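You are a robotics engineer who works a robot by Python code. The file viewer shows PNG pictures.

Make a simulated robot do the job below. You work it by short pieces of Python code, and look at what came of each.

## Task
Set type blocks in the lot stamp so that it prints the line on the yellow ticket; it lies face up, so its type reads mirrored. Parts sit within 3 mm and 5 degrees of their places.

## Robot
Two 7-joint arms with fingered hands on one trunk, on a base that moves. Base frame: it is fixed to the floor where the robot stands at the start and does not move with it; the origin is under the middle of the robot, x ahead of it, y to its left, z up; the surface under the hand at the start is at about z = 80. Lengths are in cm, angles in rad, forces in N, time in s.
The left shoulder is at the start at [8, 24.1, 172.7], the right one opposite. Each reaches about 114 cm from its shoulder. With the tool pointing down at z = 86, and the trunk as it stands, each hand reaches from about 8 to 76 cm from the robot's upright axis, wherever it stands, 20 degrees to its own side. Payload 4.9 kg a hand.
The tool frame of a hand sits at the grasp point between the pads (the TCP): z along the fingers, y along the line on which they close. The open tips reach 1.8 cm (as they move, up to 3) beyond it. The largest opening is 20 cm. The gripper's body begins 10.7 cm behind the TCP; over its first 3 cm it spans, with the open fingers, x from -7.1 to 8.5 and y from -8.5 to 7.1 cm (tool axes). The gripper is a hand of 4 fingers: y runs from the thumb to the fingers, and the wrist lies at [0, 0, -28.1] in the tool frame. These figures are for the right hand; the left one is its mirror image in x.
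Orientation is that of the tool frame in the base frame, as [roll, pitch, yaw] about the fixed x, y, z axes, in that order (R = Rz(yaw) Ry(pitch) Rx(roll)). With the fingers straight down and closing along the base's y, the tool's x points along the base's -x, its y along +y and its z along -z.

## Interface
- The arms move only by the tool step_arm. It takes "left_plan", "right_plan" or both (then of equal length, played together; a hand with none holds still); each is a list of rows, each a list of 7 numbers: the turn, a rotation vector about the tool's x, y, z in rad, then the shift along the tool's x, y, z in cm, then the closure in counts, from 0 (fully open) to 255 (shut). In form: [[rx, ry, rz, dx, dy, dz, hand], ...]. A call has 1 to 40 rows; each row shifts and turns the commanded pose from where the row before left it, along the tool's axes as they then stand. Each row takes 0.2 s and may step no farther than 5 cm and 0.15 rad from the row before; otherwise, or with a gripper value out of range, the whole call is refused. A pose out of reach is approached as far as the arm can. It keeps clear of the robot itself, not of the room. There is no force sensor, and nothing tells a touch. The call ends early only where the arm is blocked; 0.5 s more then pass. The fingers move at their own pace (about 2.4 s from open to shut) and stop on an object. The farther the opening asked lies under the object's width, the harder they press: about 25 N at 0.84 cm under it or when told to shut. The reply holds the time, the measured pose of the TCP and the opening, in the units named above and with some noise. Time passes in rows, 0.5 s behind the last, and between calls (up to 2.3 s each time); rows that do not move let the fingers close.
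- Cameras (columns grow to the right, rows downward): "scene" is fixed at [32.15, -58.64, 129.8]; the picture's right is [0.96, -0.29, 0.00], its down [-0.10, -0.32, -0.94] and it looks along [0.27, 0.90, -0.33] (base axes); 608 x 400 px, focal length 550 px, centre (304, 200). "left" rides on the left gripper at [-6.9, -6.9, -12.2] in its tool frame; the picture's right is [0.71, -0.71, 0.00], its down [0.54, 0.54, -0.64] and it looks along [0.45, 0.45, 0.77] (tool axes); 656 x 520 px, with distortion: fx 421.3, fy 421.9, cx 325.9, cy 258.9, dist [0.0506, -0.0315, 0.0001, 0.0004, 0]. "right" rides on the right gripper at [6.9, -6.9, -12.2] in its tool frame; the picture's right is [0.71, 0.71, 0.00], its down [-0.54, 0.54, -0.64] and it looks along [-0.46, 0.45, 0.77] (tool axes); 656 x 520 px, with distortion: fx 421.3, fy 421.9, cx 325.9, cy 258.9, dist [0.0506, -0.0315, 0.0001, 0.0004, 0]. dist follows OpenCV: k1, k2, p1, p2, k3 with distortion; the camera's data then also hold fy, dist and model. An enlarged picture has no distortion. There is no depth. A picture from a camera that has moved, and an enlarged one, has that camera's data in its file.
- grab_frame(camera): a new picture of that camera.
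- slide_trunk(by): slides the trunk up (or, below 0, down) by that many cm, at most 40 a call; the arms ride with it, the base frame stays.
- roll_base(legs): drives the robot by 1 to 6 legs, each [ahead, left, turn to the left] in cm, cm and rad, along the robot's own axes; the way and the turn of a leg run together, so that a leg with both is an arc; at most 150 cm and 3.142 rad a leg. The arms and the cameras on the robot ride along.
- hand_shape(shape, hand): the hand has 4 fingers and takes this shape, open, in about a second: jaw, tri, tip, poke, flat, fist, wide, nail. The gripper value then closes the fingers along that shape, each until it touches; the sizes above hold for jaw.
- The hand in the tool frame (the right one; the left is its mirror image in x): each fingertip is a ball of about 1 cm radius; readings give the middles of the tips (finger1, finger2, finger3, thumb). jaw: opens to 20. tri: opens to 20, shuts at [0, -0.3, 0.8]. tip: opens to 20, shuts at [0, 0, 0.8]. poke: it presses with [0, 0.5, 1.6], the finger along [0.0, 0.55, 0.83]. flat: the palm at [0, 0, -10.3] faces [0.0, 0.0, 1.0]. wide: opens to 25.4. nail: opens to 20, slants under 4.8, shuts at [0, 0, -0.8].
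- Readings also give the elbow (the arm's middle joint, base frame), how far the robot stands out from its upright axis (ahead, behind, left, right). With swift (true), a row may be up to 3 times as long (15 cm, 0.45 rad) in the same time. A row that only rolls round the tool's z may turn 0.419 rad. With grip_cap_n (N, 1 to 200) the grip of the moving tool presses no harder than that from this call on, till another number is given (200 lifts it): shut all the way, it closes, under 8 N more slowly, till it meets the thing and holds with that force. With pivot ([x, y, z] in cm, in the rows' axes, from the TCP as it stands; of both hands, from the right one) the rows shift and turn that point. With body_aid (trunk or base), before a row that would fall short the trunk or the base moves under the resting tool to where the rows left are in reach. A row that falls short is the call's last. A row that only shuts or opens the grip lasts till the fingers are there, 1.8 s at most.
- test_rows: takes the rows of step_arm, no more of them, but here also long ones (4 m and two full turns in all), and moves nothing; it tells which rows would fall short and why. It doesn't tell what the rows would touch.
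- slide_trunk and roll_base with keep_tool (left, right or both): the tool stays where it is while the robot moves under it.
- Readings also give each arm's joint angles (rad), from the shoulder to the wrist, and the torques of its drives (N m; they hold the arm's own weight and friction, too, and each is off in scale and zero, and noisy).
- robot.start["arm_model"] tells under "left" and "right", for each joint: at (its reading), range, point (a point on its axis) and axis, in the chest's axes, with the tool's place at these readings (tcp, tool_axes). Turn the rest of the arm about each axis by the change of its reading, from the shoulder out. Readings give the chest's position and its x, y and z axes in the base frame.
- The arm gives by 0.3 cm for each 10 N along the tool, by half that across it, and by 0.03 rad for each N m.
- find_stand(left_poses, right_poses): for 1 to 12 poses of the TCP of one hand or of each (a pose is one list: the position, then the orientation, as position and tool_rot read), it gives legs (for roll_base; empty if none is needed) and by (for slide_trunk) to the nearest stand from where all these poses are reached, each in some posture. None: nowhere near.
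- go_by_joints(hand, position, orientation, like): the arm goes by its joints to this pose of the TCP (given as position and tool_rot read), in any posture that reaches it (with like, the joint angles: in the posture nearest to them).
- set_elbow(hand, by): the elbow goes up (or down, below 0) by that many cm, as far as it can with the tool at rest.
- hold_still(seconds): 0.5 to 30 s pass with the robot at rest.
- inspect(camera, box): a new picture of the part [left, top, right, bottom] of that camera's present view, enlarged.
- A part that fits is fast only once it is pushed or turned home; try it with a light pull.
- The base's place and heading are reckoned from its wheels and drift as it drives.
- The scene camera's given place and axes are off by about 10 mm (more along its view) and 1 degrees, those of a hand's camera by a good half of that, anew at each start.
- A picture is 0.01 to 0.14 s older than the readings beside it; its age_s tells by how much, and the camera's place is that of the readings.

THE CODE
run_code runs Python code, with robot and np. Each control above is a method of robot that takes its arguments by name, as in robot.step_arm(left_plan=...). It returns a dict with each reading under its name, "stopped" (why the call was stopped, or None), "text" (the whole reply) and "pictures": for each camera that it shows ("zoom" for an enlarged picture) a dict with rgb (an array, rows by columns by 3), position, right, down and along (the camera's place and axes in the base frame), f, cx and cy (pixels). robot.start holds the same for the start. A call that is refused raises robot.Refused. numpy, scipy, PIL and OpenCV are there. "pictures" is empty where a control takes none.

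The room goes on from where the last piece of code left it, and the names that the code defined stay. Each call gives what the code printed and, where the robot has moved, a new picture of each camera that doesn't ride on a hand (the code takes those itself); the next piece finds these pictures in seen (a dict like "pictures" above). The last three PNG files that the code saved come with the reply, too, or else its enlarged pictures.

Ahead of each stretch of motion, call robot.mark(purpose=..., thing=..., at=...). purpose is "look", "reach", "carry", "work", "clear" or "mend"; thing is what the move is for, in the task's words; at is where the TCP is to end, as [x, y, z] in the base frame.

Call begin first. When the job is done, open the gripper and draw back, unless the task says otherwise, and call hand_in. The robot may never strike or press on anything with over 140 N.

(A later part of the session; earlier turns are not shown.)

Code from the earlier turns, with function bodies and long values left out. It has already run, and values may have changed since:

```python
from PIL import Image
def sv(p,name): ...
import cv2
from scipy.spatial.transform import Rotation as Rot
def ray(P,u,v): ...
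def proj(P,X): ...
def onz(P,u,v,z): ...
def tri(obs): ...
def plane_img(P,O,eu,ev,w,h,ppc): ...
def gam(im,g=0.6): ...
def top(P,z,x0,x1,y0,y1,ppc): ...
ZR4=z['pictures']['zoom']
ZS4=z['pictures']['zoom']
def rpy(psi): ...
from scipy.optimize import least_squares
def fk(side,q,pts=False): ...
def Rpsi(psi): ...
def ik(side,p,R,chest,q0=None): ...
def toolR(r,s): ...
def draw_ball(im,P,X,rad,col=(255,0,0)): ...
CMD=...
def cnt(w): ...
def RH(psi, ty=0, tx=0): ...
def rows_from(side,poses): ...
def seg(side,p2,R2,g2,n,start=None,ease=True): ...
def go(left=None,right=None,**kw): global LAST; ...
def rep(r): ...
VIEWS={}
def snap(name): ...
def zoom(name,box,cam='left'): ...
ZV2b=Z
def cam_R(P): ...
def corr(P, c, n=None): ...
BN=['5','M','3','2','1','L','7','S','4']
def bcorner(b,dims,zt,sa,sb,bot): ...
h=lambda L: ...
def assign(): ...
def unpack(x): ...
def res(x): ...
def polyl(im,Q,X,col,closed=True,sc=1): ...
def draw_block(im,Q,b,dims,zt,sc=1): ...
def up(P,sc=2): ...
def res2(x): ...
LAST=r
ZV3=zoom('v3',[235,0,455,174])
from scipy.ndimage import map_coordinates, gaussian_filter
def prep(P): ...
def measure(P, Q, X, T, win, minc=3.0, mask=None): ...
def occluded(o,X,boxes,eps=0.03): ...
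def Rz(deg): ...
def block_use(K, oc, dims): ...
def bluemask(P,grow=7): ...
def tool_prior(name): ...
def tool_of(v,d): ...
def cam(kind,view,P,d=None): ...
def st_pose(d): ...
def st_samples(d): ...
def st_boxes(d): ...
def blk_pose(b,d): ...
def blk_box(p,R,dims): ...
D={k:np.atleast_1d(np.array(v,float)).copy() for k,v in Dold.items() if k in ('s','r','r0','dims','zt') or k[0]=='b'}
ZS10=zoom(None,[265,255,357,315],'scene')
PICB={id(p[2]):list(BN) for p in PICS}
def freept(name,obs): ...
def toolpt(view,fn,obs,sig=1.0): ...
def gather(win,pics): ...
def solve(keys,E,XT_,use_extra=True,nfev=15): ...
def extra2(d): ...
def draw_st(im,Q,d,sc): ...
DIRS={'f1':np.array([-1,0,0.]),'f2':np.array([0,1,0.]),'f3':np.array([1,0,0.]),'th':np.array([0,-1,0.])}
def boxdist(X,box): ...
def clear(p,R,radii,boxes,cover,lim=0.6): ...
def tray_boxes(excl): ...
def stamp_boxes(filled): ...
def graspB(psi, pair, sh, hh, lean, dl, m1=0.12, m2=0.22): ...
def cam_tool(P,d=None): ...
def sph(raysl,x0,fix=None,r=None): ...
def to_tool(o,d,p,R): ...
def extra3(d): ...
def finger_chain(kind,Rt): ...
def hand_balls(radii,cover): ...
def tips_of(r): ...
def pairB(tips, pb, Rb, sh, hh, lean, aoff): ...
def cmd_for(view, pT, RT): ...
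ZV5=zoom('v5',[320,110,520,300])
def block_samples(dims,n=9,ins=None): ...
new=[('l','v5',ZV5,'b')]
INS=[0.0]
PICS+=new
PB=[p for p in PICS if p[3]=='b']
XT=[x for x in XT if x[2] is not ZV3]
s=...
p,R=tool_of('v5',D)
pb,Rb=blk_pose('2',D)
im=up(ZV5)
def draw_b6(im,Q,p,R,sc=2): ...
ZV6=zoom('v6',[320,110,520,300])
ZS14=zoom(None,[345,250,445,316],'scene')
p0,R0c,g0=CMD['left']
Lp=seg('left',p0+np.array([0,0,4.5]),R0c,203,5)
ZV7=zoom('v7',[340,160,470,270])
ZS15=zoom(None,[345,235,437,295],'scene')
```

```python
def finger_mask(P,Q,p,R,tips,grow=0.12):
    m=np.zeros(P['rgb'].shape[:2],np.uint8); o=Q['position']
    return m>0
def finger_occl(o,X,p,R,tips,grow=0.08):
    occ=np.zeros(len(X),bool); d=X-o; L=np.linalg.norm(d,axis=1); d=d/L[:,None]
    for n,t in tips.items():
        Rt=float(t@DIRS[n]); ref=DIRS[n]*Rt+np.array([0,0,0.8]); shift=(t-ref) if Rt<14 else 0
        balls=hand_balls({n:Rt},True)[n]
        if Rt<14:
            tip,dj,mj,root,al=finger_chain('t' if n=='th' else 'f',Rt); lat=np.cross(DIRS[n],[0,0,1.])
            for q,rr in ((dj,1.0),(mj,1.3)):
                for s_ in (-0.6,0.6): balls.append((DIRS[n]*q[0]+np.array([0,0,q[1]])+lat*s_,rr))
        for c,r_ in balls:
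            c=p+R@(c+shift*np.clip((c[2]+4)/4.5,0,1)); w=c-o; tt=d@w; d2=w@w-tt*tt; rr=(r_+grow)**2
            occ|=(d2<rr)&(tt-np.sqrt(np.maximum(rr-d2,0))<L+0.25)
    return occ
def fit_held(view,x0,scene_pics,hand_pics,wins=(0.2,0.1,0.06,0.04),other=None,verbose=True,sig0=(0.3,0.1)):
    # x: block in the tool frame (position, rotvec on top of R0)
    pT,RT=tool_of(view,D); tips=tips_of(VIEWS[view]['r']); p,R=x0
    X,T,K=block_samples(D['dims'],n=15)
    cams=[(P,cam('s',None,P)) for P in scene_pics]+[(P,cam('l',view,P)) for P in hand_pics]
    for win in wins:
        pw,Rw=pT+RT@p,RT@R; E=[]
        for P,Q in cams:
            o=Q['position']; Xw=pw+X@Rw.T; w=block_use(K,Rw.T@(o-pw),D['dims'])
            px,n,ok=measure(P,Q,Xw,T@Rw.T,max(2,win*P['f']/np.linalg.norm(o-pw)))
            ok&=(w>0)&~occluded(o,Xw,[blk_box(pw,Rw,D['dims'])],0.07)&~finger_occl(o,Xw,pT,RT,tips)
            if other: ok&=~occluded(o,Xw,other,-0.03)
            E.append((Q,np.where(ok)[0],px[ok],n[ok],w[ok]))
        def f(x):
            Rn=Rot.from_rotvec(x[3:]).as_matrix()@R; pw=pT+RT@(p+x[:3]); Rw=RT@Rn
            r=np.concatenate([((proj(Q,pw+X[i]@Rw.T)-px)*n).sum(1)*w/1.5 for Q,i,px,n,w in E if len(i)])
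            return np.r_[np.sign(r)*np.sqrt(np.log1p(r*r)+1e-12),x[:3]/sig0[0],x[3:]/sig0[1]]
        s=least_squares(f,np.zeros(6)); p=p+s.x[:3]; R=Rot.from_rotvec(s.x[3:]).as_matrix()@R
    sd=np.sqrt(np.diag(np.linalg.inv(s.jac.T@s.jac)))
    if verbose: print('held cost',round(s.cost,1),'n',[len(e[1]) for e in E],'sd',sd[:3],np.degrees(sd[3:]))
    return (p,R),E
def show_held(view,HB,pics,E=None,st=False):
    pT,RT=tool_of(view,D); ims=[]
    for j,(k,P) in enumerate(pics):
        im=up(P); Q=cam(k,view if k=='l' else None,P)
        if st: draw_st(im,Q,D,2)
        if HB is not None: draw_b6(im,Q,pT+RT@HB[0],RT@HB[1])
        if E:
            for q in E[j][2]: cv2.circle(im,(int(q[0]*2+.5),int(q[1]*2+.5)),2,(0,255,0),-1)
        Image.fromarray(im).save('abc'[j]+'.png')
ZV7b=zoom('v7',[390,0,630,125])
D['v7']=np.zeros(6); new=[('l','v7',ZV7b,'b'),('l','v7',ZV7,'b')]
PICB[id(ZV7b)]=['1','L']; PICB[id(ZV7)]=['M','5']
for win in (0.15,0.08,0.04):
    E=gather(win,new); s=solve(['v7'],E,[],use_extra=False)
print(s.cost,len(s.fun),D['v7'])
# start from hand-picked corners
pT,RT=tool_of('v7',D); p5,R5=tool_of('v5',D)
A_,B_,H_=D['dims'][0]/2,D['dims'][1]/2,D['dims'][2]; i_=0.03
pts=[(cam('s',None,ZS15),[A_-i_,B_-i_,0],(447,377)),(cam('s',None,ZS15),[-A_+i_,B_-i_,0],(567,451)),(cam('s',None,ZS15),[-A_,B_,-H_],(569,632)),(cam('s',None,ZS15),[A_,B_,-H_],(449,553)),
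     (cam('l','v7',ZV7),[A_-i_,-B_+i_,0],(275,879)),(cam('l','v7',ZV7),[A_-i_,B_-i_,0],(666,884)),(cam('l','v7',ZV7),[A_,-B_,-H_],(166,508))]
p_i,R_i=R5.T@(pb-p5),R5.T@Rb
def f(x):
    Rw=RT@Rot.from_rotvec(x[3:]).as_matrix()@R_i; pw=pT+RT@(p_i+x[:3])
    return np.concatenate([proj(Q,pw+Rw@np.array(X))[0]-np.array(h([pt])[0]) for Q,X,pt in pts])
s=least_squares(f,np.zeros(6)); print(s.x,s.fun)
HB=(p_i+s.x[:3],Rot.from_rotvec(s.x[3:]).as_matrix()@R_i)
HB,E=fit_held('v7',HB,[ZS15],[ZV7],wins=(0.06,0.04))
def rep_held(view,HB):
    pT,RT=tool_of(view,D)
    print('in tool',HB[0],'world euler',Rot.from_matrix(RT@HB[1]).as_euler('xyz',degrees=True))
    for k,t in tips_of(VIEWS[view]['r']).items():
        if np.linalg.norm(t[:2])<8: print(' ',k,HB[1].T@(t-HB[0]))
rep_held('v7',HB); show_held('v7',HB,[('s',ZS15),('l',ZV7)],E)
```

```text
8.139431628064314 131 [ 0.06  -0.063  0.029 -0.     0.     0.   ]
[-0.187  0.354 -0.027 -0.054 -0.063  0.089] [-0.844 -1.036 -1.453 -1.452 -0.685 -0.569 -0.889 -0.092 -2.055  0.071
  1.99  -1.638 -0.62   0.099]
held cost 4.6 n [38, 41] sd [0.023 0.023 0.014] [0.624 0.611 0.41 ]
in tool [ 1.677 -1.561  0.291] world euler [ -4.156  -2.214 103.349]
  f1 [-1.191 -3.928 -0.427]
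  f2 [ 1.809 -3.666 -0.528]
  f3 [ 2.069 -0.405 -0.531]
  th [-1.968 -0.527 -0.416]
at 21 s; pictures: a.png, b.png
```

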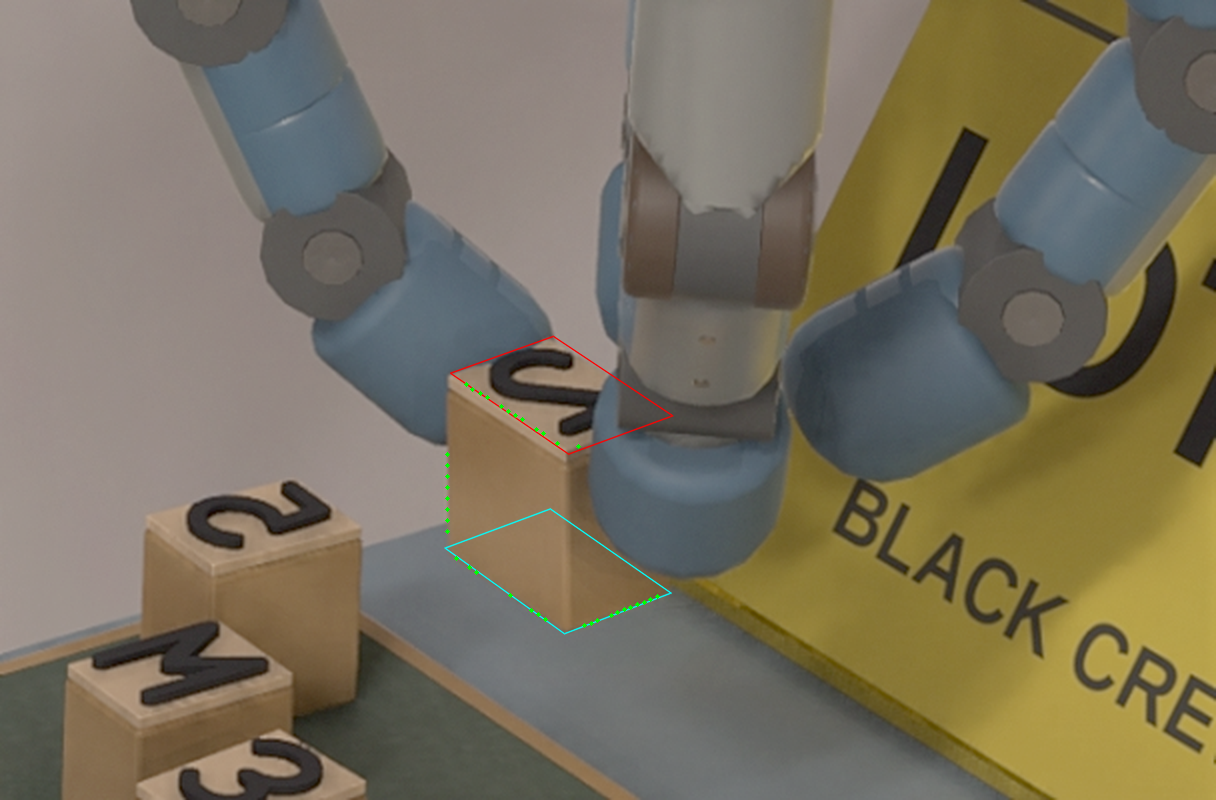

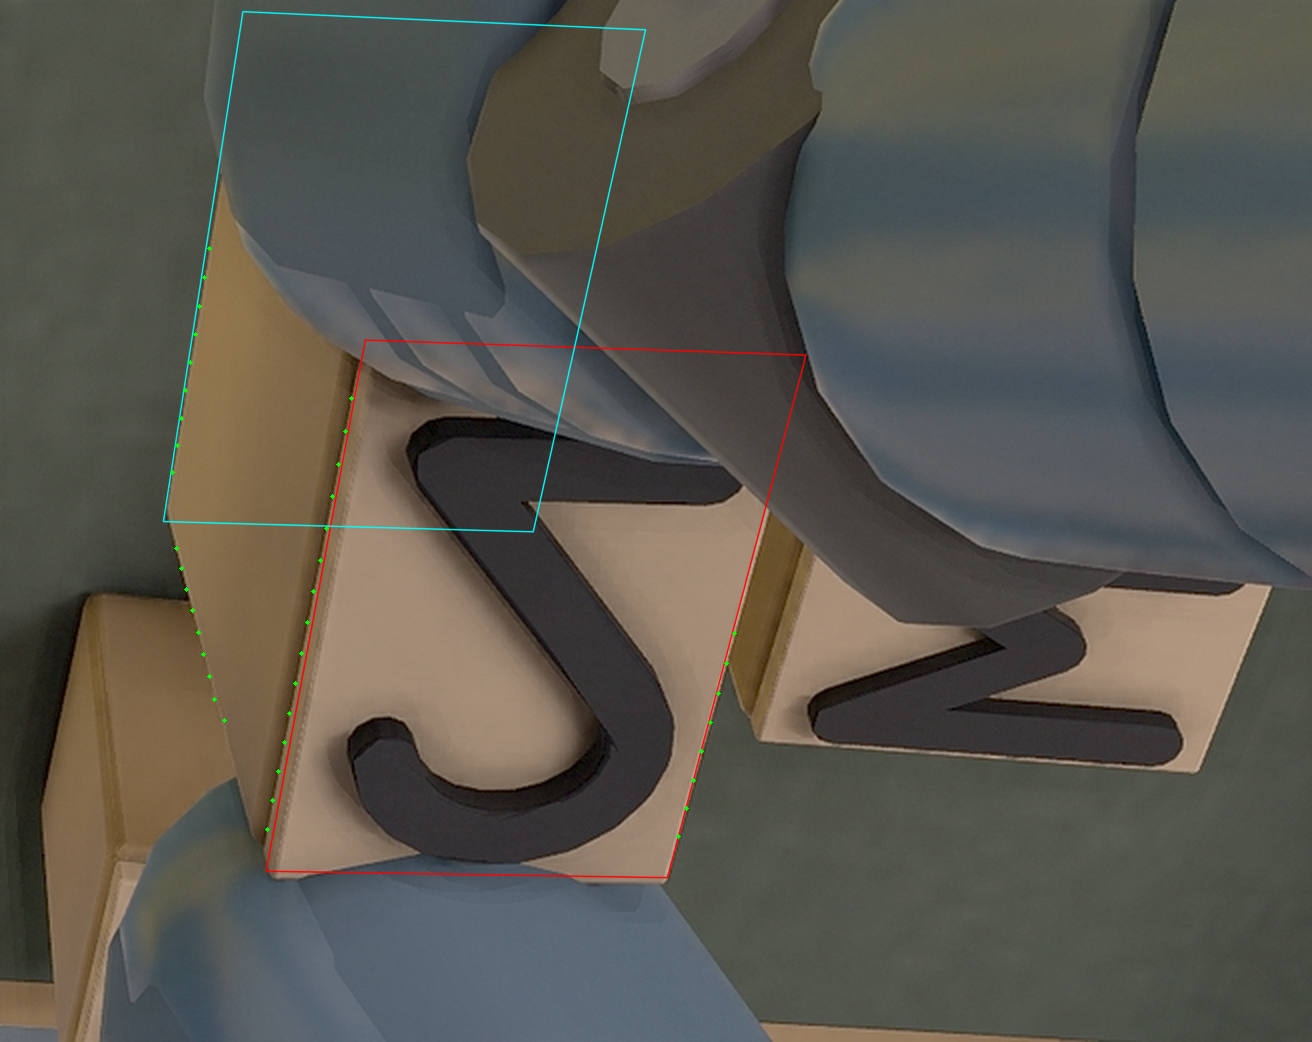

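```python
D['st'][2]=88.98
def tool_for(HB,i,above,du=0,dv=0):
    ps,Rs=st_pose(D); pw=ps+Rs@np.array([du,(i-3)*D['sd'][0]+dv,above+D['dims'][2]])
    RT=Rs@HB[1].T; return pw-RT@HB[0],RT
def bez(side,ctrl,R2,g2,n,rot=(0,1),gs=(0,1),start=None):
    p,R,g=CMD[side] if start is None else start
    C=[np.array(p)]+[np.array(c,float) for c in ctrl]; from math import comb
    tt=np.linspace(0,1,400); k=len(C)-1
    Pp=sum(comb(k,i)*((1-tt)**(k-i)*tt**i)[:,None]*C[i] for i in range(k+1))
    L=np.r_[0,np.cumsum(np.linalg.norm(np.diff(Pp,axis=0),axis=1))]; L/=L[-1]
    u=np.arange(1,n+1)/n; s=0.35*u+0.65*(0.5-0.5*np.cos(np.pi*u))
    rv=Rot.from_matrix(R.T@R2).as_rotvec(); out=[]
    for ui,si in zip(u,s):
        a=np.clip((ui-rot[0])/(rot[1]-rot[0]),0,1); a=0.6*a+0.4*(0.5-0.5*np.cos(np.pi*a)); b=np.clip((ui-gs[0])/(gs[1]-gs[0]),0,1)
        out.append((np.array([np.interp(si,L,Pp[:,j]) for j in range(3)]),R@Rot.from_rotvec(rv*a).as_matrix(),g+(g2-g)*b))
    return out
def chk(Lp):
    rw=np.array(rows_from('left',Lp)); print('rows',len(rw),'max turn',np.linalg.norm(rw[:,:3],axis=1).max().round(3),'max step',np.linalg.norm(rw[:,3:6],axis=1).max().round(2))
pT,RT=tool_for(HB,3,1.8); pc,Rc=cmd_for('v7',pT,RT); print(pc,Rot.from_matrix(Rc).as_euler('xyz',degrees=True))
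p0=CMD['left'][0]
Lp=bez('left',[p0+[-1,0,8],pc+[3,1,4.5],pc],Rc,203,15); chk(Lp)
print(np.array([x[0] for x in Lp]))
r=go(left=Lp)
P=snap('v8'); Image.fromarray(gam(P['rgb'])).save('a.png')
ZS16=zoom(None,[262,245,354,305],'scene'); Image.fromarray(up(ZS16)).save('b.png')
```

```text
[54.782 13.227 93.518] [-174.652   -2.824   63.829]
rows 15 max turn 0.128 max step 2.21
[[73.15  21.439 89.125]
 [72.819 21.336 90.141]
 [72.168 21.084 91.34 ]
 [71.131 20.642 92.565]
 [69.731 20.015 93.681]
 [68.048 19.242 94.603]
 [66.178 18.372 95.298]
 [64.217 17.453 95.752]
 [62.255 16.535 95.967]
 [60.378 15.662 95.95 ]
 [58.667 14.876 95.715]
 [57.197 14.216 95.286]
 [56.039 13.716 94.709]
 [55.238 13.393 94.073]
 [54.782 13.227 93.518]]
t 24.3 stopped None pos [54.62, 12.98, 93.44] err [-0.162 -0.247 -0.078] roterr(mrad) [-1.492 -0.11   1.935] w 4.09
 tips [[-2.77, 0.02, 0.71], [-0.02, 2.92, 0.79], [2.92, 0.15, 0.82], [-0.04, -3.05, 0.81]]  q [-0.195, 0.103, -0.084, 1.714, -0.058, -1.894, -0.19]  tau [-0.71, 17.56, -0.67, 13.73, -0.03, -0.31, 0.19] chest [0.58, -0.11, 159.76]
cam in tool [ -6.795  -6.819 -12.313] [0.4541, 0.4555, 0.7657]
at 24 s; pictures: scene, a.png, b.png
```

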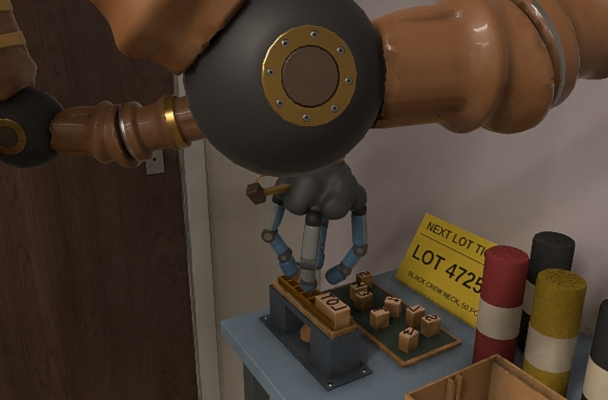

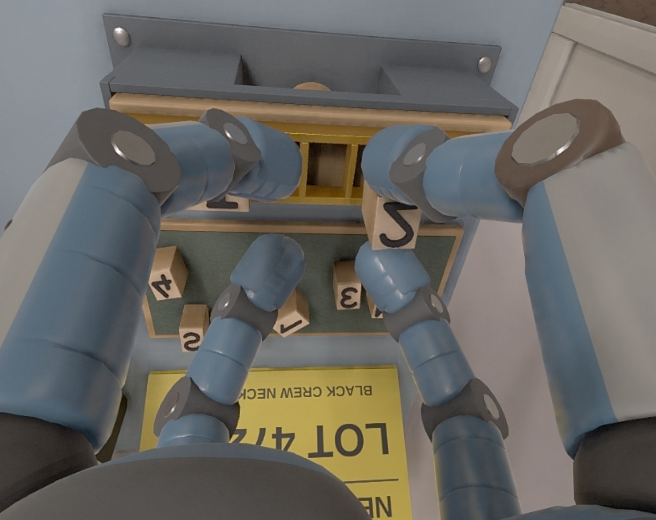

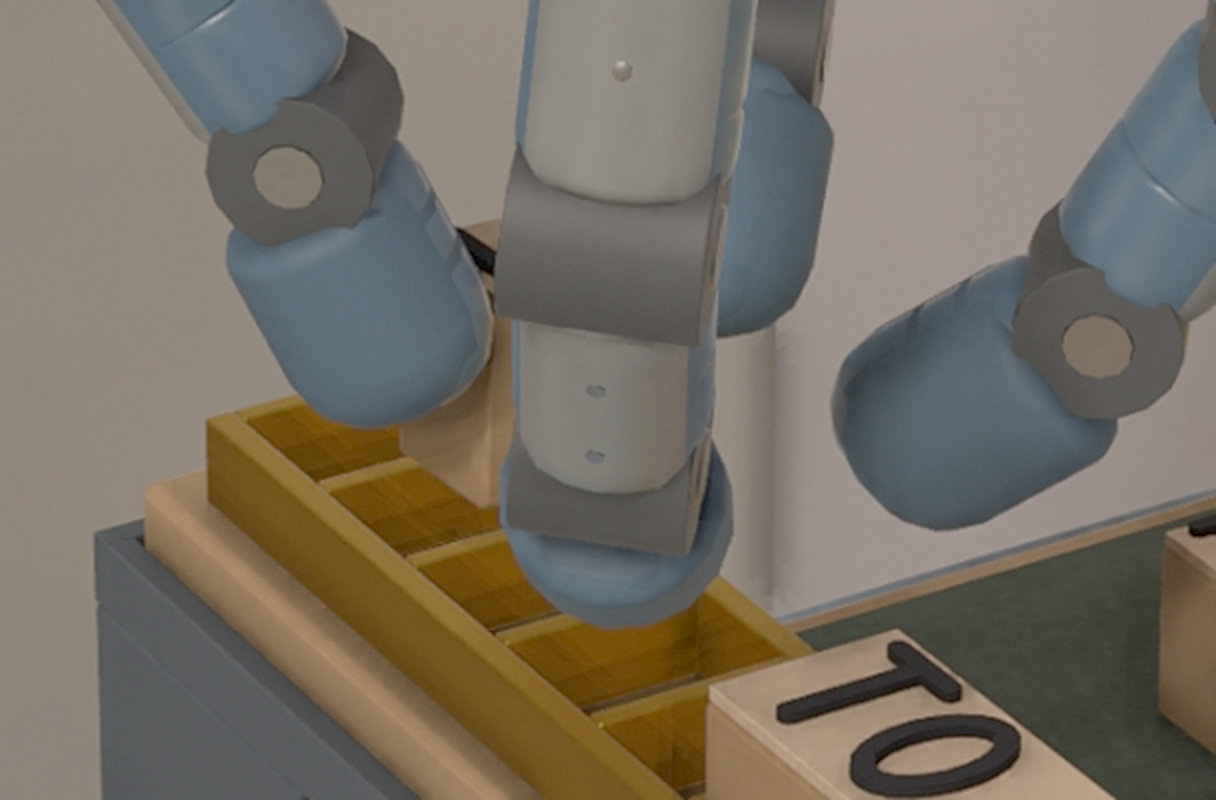

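```python
ZV8=zoom('v8',[285,115,445,260]); Image.fromarray(up(ZV8)).save('a.png')
ZV8b=zoom('v8',[130,170,410,360]); Image.fromarray(up(ZV8b)).save('b.png')
ZV8c=zoom('v8',[90,0,530,140]); Image.fromarray(up(ZV8c)).save('c.png')
```

```text
at 24 s; pictures: a.png, b.png, c.png
```

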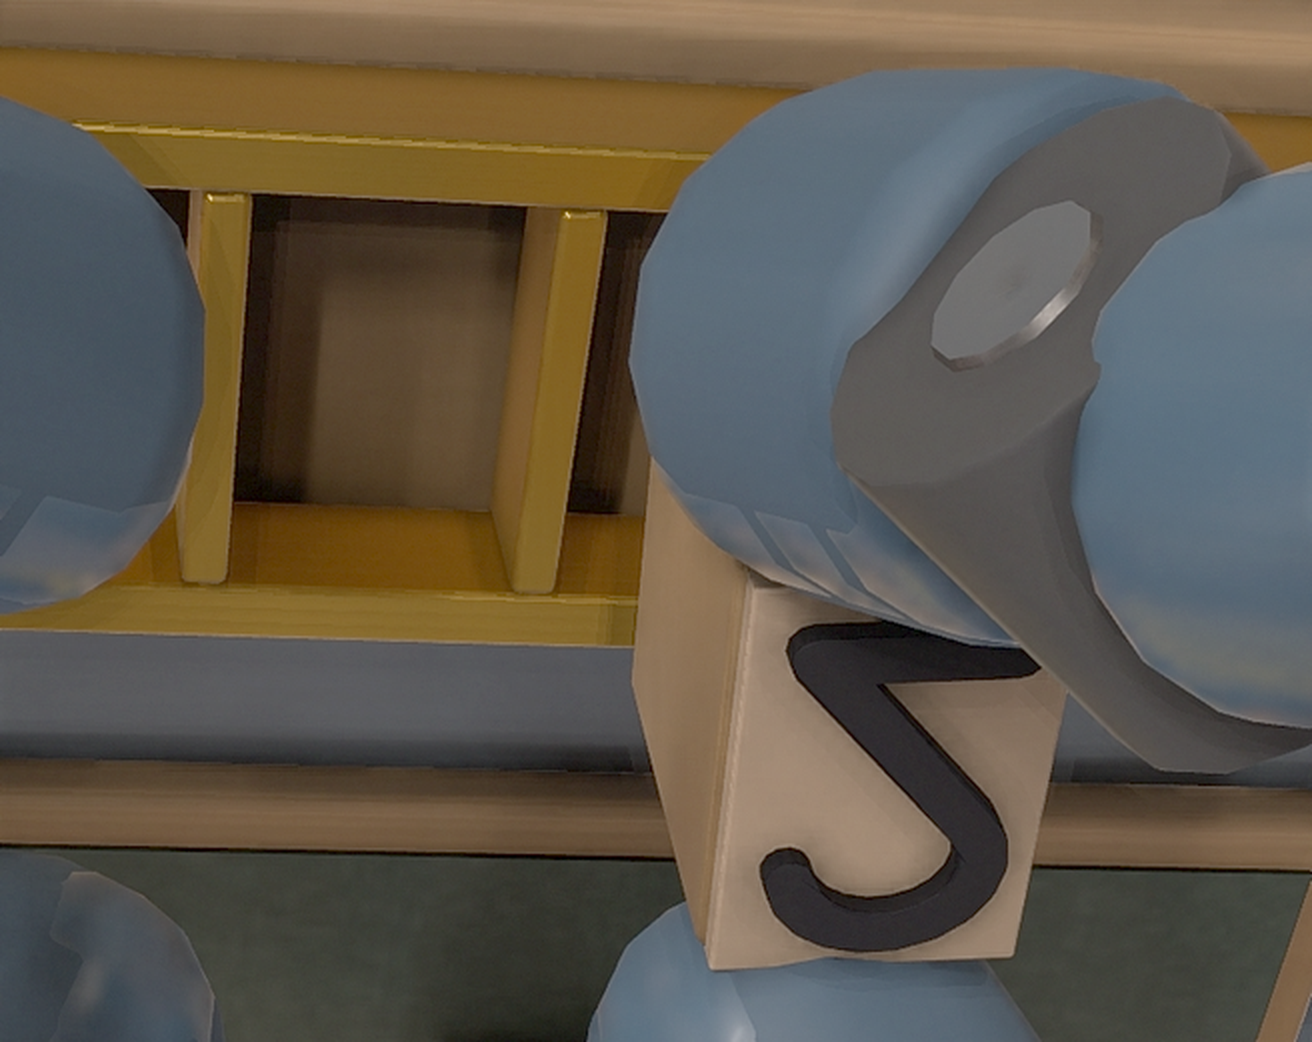

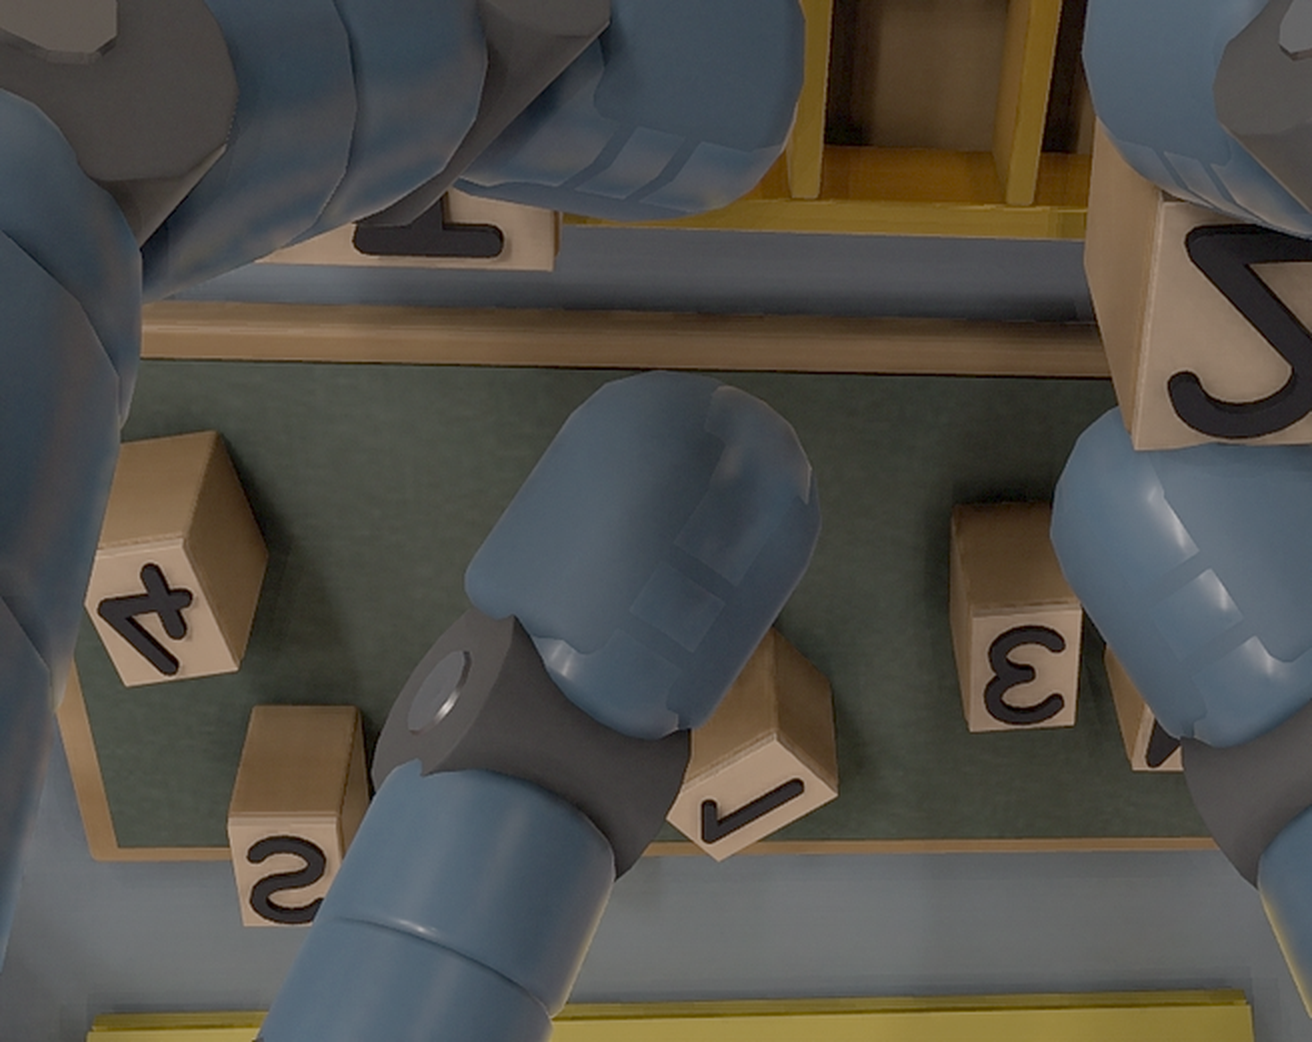

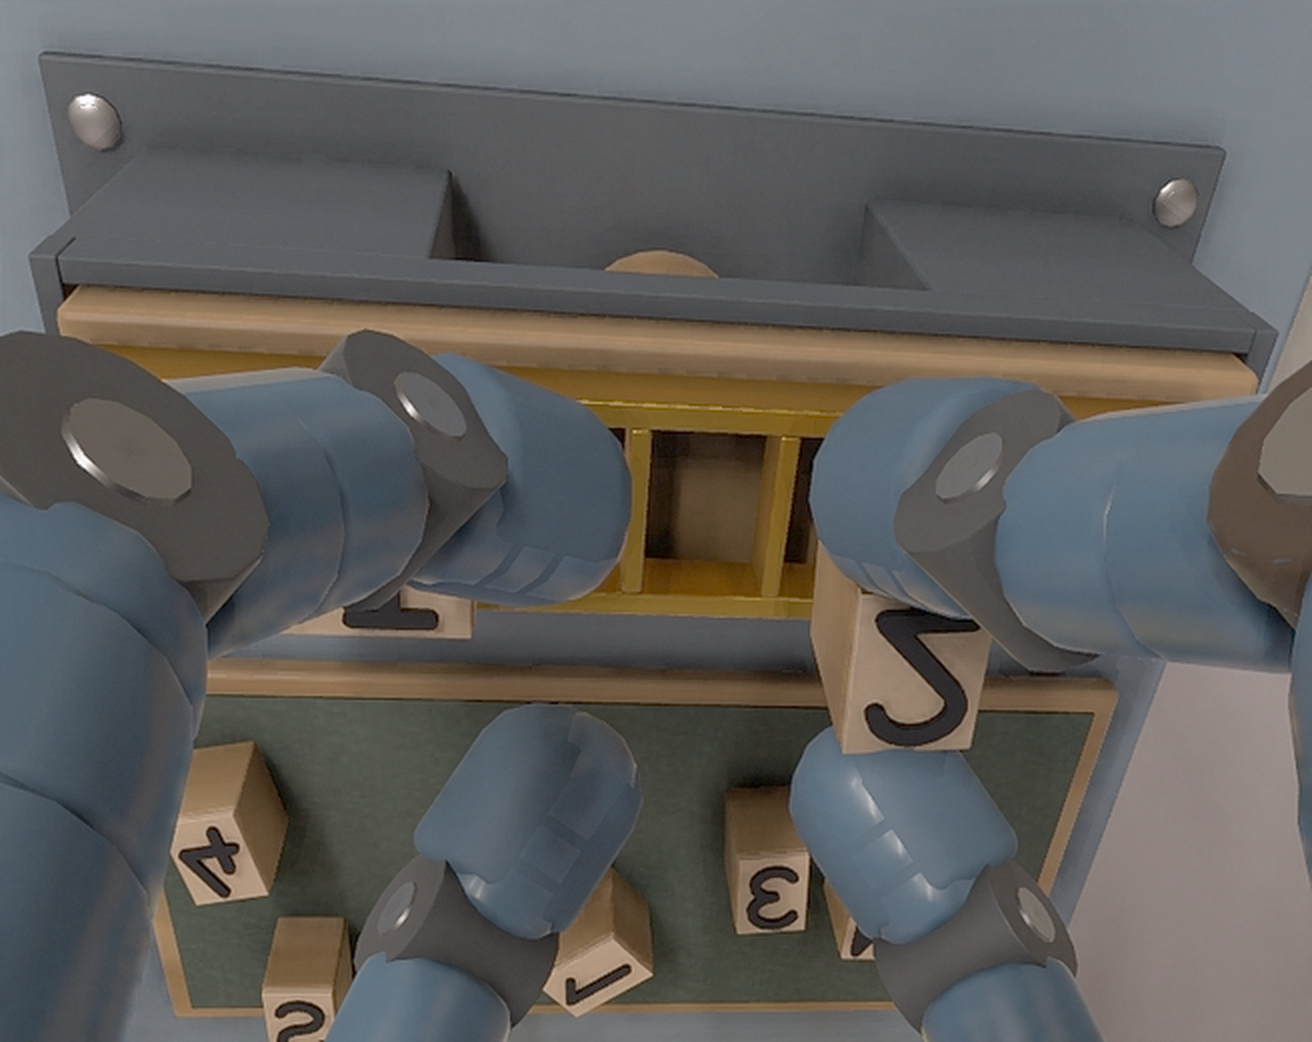

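```python
from scipy.spatial import cKDTree
def glyph_outline(P,Q,p,R,hg,n=140):
    ppc=120; A,B=D['dims'][0]/2+0.05,D['dims'][1]/2+0.05
    im=plane_img(P,p+R@np.array([-A,-B,hg/2]),R[:,0],R[:,1],2*A,2*B,ppc).astype(float)
    g=gaussian_filter((im[...,0]/255)**0.6,1.0)
    hi=np.percentile(g[20:-20,20:-20],80); lo=np.percentile(g[20:-20,20:-20],8); thr=lo+0.42*(hi-lo)
    m=(g<thr).astype(np.uint8); m[:14]=0;m[-14:]=0;m[:,:14]=0;m[:,-14:]=0
    nl,lab,st,_=cv2.connectedComponentsWithStats(m); k=1+np.argmax(st[1:,4]); m=(lab==k).astype(np.uint8)
    cs,_=cv2.findContours(m,cv2.RETR_LIST,cv2.CHAIN_APPROX_NONE); X=[];N=[]
    gm=gaussian_filter(m.astype(float),2.5); gy,gx=np.gradient(gm); oc=R.T@(Q['position']-p)
    for c in cs:
        c=c[:,0,:].astype(float)
        if len(c)<40: continue
        for q in c[::max(1,sum(len(x) for x in cs)//n)]:
            nn=-np.array([gx[int(q[1]),int(q[0])],gy[int(q[1]),int(q[0])]]); nn/=np.linalg.norm(nn)+1e-9
            X.append([(q[0]+0.5*nn[0])/ppc-A,(q[1]+0.5*nn[1])/ppc-B,hg/2]); N.append([nn[0],nn[1],0])
    X=np.array(X);N=np.array(N); T=np.c_[-N[:,1],N[:,0],0*N[:,0]]
    px,n_,ok=measure(P,Q,p+X@R.T,T@R.T,2.5)
    out=[]
    for q,nn,x in zip(px[ok],N[ok],X[ok]):
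        o,d=ray(Q,*q); o=R.T@(o-p); d=R.T@d; z=0 if nn@(oc-x)>0 else hg
        out.append(o+d*(z-o[2])/d[2])
    return np.array(out)*np.array([1,1,0]),N[ok]
pb,Rb=blk_pose('2',D)
for hg in (0.08,0.11,0.14,0.17):
    G=[glyph_outline(P,cam('l',v,P),pb,Rb,hg) for v,P in (('v2',ZV2b),('v3',ZV3),('v5',ZV5))]
    o=[]
    for a,b in ((0,1),(0,2),(1,2)):
        dd,ii=cKDTree(G[b][0]).query(G[a][0]); e=((G[a][0]-G[b][0][ii])*G[b][1][ii]).sum(1)
        M=np.c_[G[b][1][ii][:,:2],np.ones(len(e))]; t=np.linalg.lstsq(M,e,rcond=None)[0]
        o.append((t.round(3),np.std(e-M@t).round(4)))
    print(hg,o)
D['v8']=np.zeros(6); new=[('l','v8',ZV8b,'b')]; PICB[id(ZV8b)]=['4','S','1','3','M']
_gather=gather
for win in (0.25,0.12,0.06):
    E=gather(win,new); s=solve(['v8'],E,[],use_extra=False)
print(s.cost,len(s.fun),D['v8'])
im=up(ZV8b); Q=cam('l','v8',ZV8b)
for b in PICB[id(ZV8b)]: draw_b6(im,Q,*blk_pose(b,D))
draw_st(im,Q,D,2); Image.fromarray(im).save('a.png')
print(proj(cam('l','v8',ZV8c),D['riv1'])*2)
show=up(ZV8); draw_st(show,cam('l','v8',ZV8),D,2); Image.fromarray(show).save('b.png')
```

```text
0.08 [(array([0.072, 0.168, 0.162]), np.float64(0.0877)), (array([-0.581,  0.319,  0.332]), np.float64(0.2772)), (array([-0.698,  0.432,  0.496]), np.float64(0.2844))]
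0.11 [(array([-0.124,  0.261,  0.226]), np.float64(0.152)), (array([-0.42 ,  0.445,  0.443]), np.float64(0.3797)), (array([-0.847,  0.05 ,  0.121]), np.float64(0.449))]
0.14 [(array([0.087, 0.371, 0.365]), np.float64(0.1801)), (array([-0.465,  0.371,  0.444]), np.float64(0.2859)), (array([-0.832,  0.091,  0.174]), np.float64(0.4017))]
0.17 [(array([-0.42 ,  0.441,  0.422]), np.float64(0.2111)), (array([-0.267,  0.064,  0.266]), np.float64(0.1979)), (array([-0.829,  0.08 ,  0.163]), np.float64(0.3899))]
3.638942079341896 204 [ 0.023  0.086  0.058  0.    -0.     0.   ]
[[ 96.142 121.18 ]]
at 24 s; pictures: a.png, b.png
```

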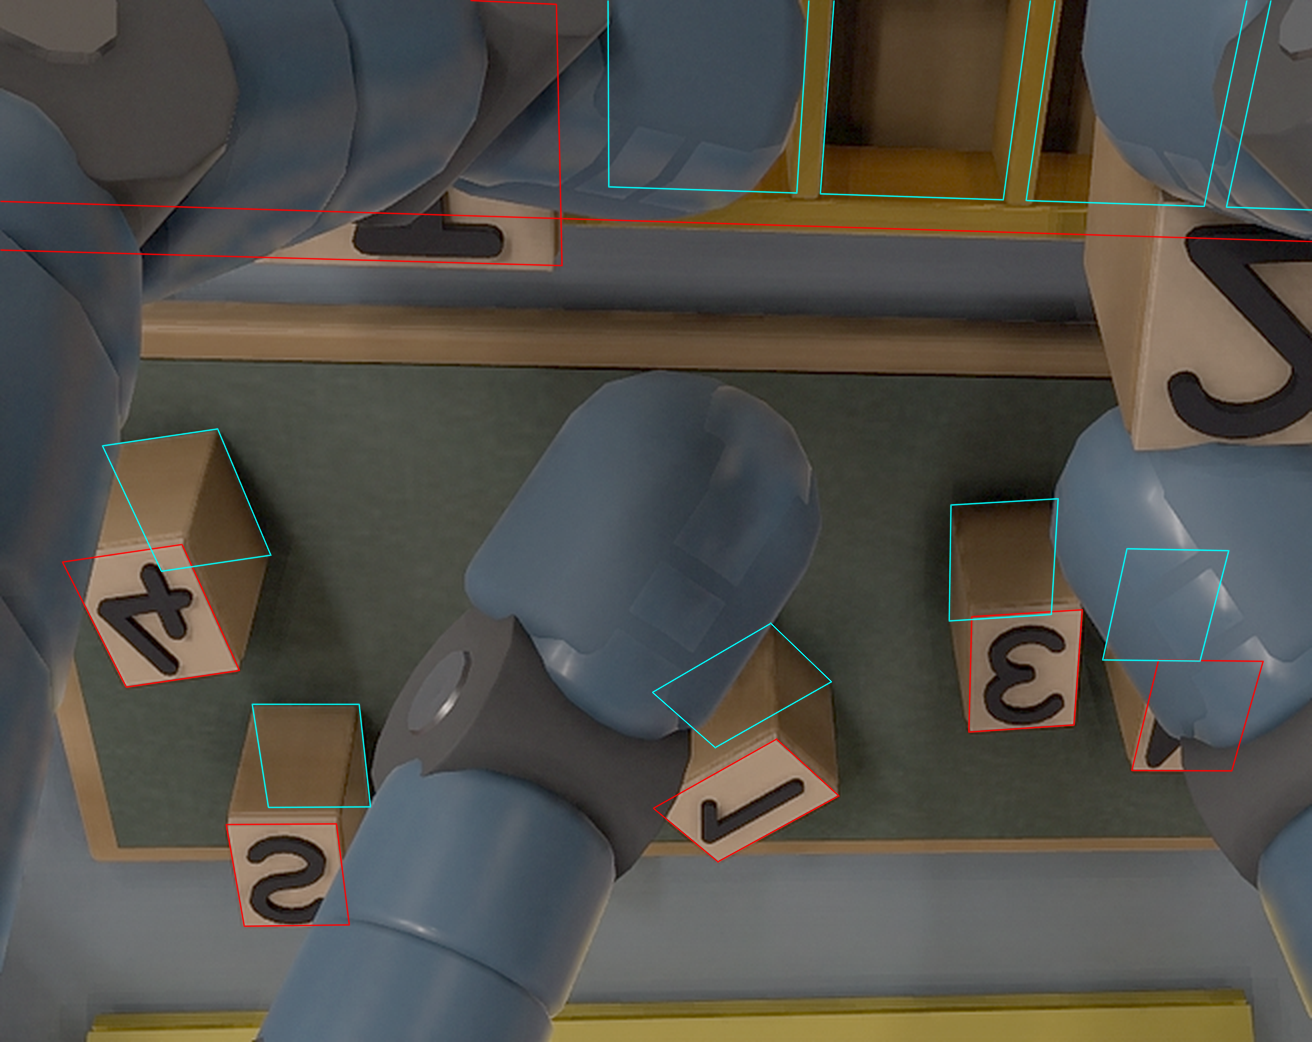

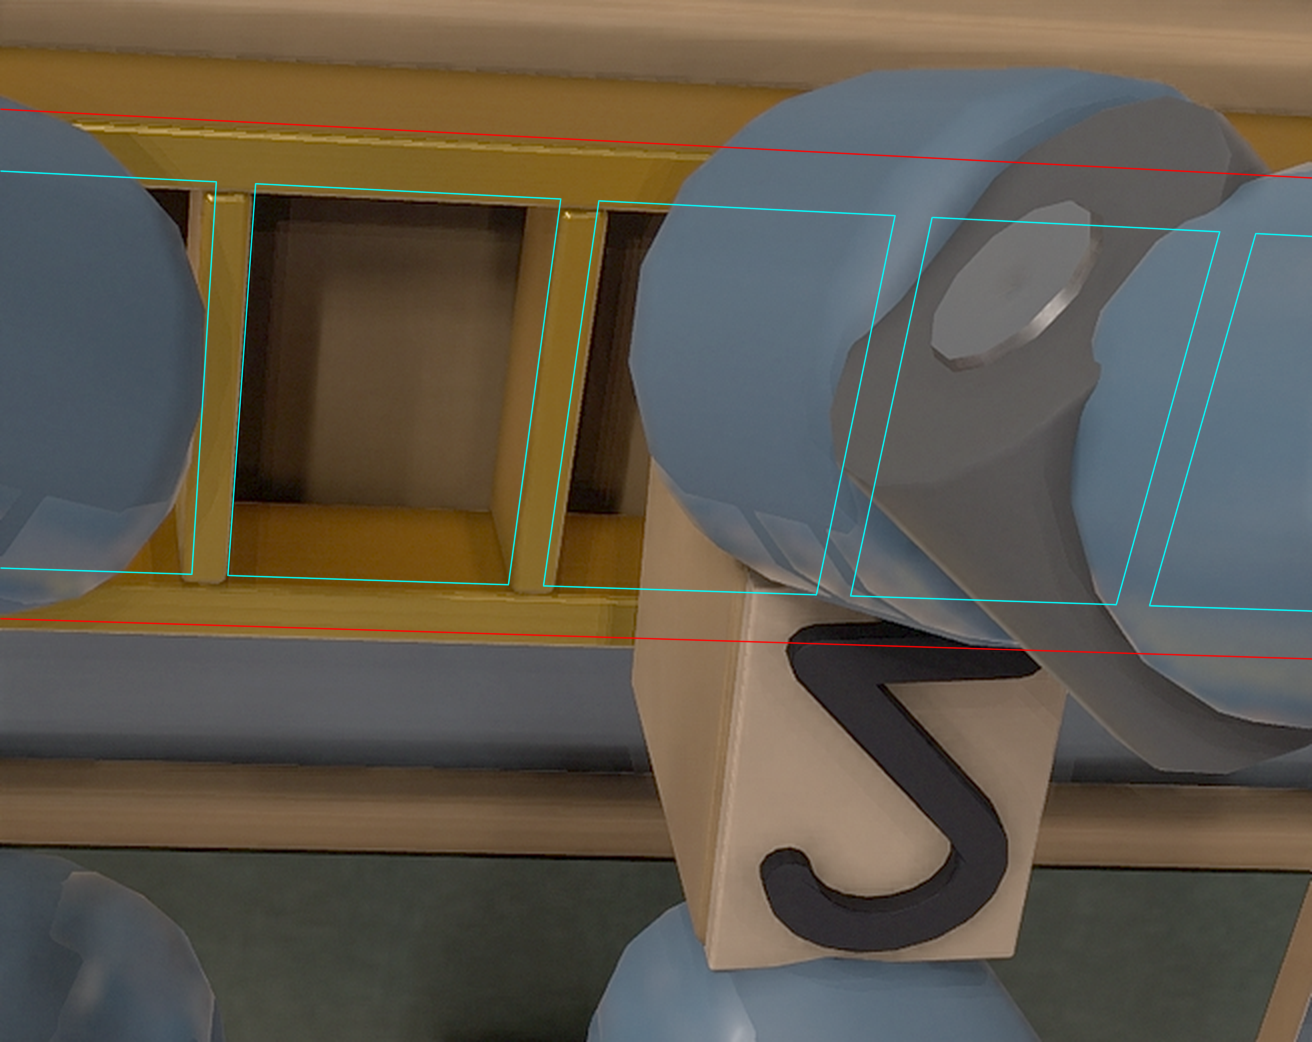

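```python
_go=glyph_outline
def glyph_outline(P,Q,p,R,hg,n=140): return _go(Q,Q,p,R,hg,n)
for hg in (0.08,0.11,0.14,0.17):
    G=[glyph_outline(P,cam('l',v,P),pb,Rb,hg) for v,P in (('v2',ZV2b),('v3',ZV3),('v5',ZV5))]
    o=[]
    for a,b in ((0,1),(0,2),(1,2)):
        dd,ii=cKDTree(G[b][0]).query(G[a][0]); e=((G[a][0]-G[b][0][ii])*G[b][1][ii]).sum(1)
        M=np.c_[G[b][1][ii][:,:2],np.ones(len(e))]; t=np.linalg.lstsq(M,e,rcond=None)[0]
        o.append((t.round(3).tolist(),float(np.std(e-M@t).round(4))))
    print(hg,o)
def st_samples(d):
    pitch,dv,W,rt,lh,l0,l1,dep,r0=d['sd']; X=[];T=[];K=[]
    end=2.5*pitch+dv/2
    for sx in (1,-1):
        for t in np.linspace(0.02,0.98,70):
            y=r0+(end-r0)*t
            X.append([sx*W/2,y,0]);T.append([0,1,0]);K.append(('rin',sx))
            X.append([sx*(W/2+rt),y,0]);T.append([0,1,0]);K.append(('rout',sx))
    for i in range(6):
        for sy in (1,-1):
            for t in np.linspace(-0.8,0.8,11):
                X.append([t*W/2,(i-2.5)*pitch+sy*dv/2,0]);T.append([1,0,0]);K.append(('div',sy))
    A=d['dims'][0]/2-0.035
    for sx in (1,-1):
        for t in np.linspace(0.05,0.95,14): X.append([sx*A,l0+(l1-l0)*t,lh]);T.append([0,1,0]);K.append(('lotx',sx))
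    for y,sy in ((l0,1),(l1,-1)):
        for t in np.linspace(-0.8,0.8,9): X.append([t*A,y,lh]);T.append([1,0,0]);K.append(('loty',sy))
    return np.array(X,float),np.array(T,float),K
HANDIN={}   # picture -> (view, extra boxes) for occlusion
def gather(win,pics):
    E=_gather(win,pics); out=[]
    for kind,view,P,ob,idx,px,n,w in E:
        if id(P) in HANDIN:
            v,boxes=HANDIN[id(P)]; o=cam(kind,view,P)['position']
            if ob=='st': p,R=st_pose(D); X=st_samples(D)[0][idx]
            else: p,R=blk_pose(ob[1:],D); X=block_samples(D['dims'])[0][idx]
            Xw=p+X@R.T; ok=~finger_occl(o,Xw,*tool_of(v,D),tips_of(VIEWS[v]['r']),0.15)
            if boxes: ok&=~occluded(o,Xw,boxes,-0.12)
            idx,px,n,w=idx[ok],px[ok],n[ok],w[ok]
        if len(idx): out.append((kind,view,P,ob,idx,px,n,w))
    return out
def stpt(fn):
    def F(d):
        p,R=st_pose(d); pitch,dv,W,rt,lh,l0,l1,dep,r0=d['sd']; return p+R@np.array(fn(pitch,dv,W,rt))
    return F
XS=[]
for y,sy,a,b in ((-1.5,1,(252,194),(228,585)),(-1.5,-1,(204,193),(184,583)),(-0.5,1,(607,211),(555,594)),(-0.5,-1,(564,209),(513,592))):
    for sx,pt in ((-1,a),(1,b)):
        XS.append(('l','v8',ZV8,stpt(lambda pi,dv,W,rt,y=y,sy=sy,sx=sx:[sx*W/2,y*pi+sy*dv/2,0]),np.array(h([pt])[0]),1.5))
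for sx,pt in ((-1,(167,288)),(1,(408,224))):
    XS.append(('s',None,ZS10,stpt(lambda pi,dv,W,rt,sx=sx:[sx*(W/2+rt),2.5*pi+dv/2,0]),np.array(h([pt])[0]),0.7))
for y,pt in ((-1.5,(1152,571)),(-0.5,(1264,656))):
    XS.append(('r','r0',ZR4,stpt(lambda pi,dv,W,rt,y=y:[-W/2,y*pi+dv/2,0]),np.array(h([pt])[0]),1.0))
SD0=np.array([2.18,0.26,2.72,0.38,1.65,-5.6,-11.0,1.05,-11.0]); D['sd']=SD0.copy()
s=solve(['st','sd'],[],XS,nfev=30); print(s.cost,D['st'],D['sd'])
pT,RT=tool_of('v8',D); hb=[blk_box(pT+RT@HB[0],RT@HB[1],D['dims']+0.3)]
for P in (ZV8,ZV8b,ZS16): HANDIN[id(P)]=('v8',hb)
SP=[('s',None,ZS4,'s'),('s',None,ZS10,'s'),('r','r0',ZR4,'s'),('l','v8',ZV8,'s'),('l','v8',ZV8b,'bs')]
for win in (0.08,0.05,0.04):
    E=gather(win,SP); s=solve(['st','sd','v8'],E,XS); print(s.cost,len(s.fun),D['st'],D['sd'],D['v8'])
for (k,v,P),fn in zip([('s',None,ZS10),('l','v8',ZV8)],'ab'):
    im=up(P); draw_st(im,cam(k,v,P),D,2); Image.fromarray(im).save(fn+'.png')
```

```text
0.08 [([0.035, 0.002, 0.005], 0.0103), ([-0.019, -0.03, -0.005], 0.0155), ([-0.055, -0.03, -0.012], 0.0125)]
0.11 [([0.026, -0.001, 0.005], 0.0104), ([-0.015, -0.027, -0.002], 0.0127), ([-0.04, -0.023, -0.008], 0.007)]
0.14 [([0.018, 0.002, 0.004], 0.0066), ([-0.005, -0.013, 0.0], 0.0081), ([-0.021, -0.009, -0.005], 0.0147)]
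0.17 [([0.011, 0.004, 0.005], 0.0145), ([-0.0, -0.009, 0.007], 0.0184), ([-0.013, -0.02, 0.0], 0.0358)]
2.3375122115495577 [54.055 15.513 89.007 13.546  0.001  0.   ] [  2.179   0.275   2.685   0.386   1.65   -5.6   -11.      1.05  -11.   ]
47.81561382443855 1087 [54.045 15.527 89.037 13.51  -0.001  0.001] [  2.186   0.292   2.693   0.381   1.602  -5.629 -11.084   1.05  -11.   ] [ 0.027  0.101  0.058  0.    -0.    -0.   ]
36.224696298814045 1083 [54.043 15.521 89.043 13.503 -0.001  0.001] [  2.183   0.289   2.695   0.382   1.603  -5.638 -11.085   1.05  -11.   ] [ 0.03   0.1    0.057  0.     0.    -0.   ]
38.01799751033505 1114 [54.043 15.524 89.041 13.5   -0.001  0.001] [  2.185   0.29    2.694   0.382   1.606  -5.653 -11.087   1.05  -11.   ] [ 0.029  0.101  0.056  0.     0.    -0.   ]
at 24 s; pictures: a.png, b.png
```

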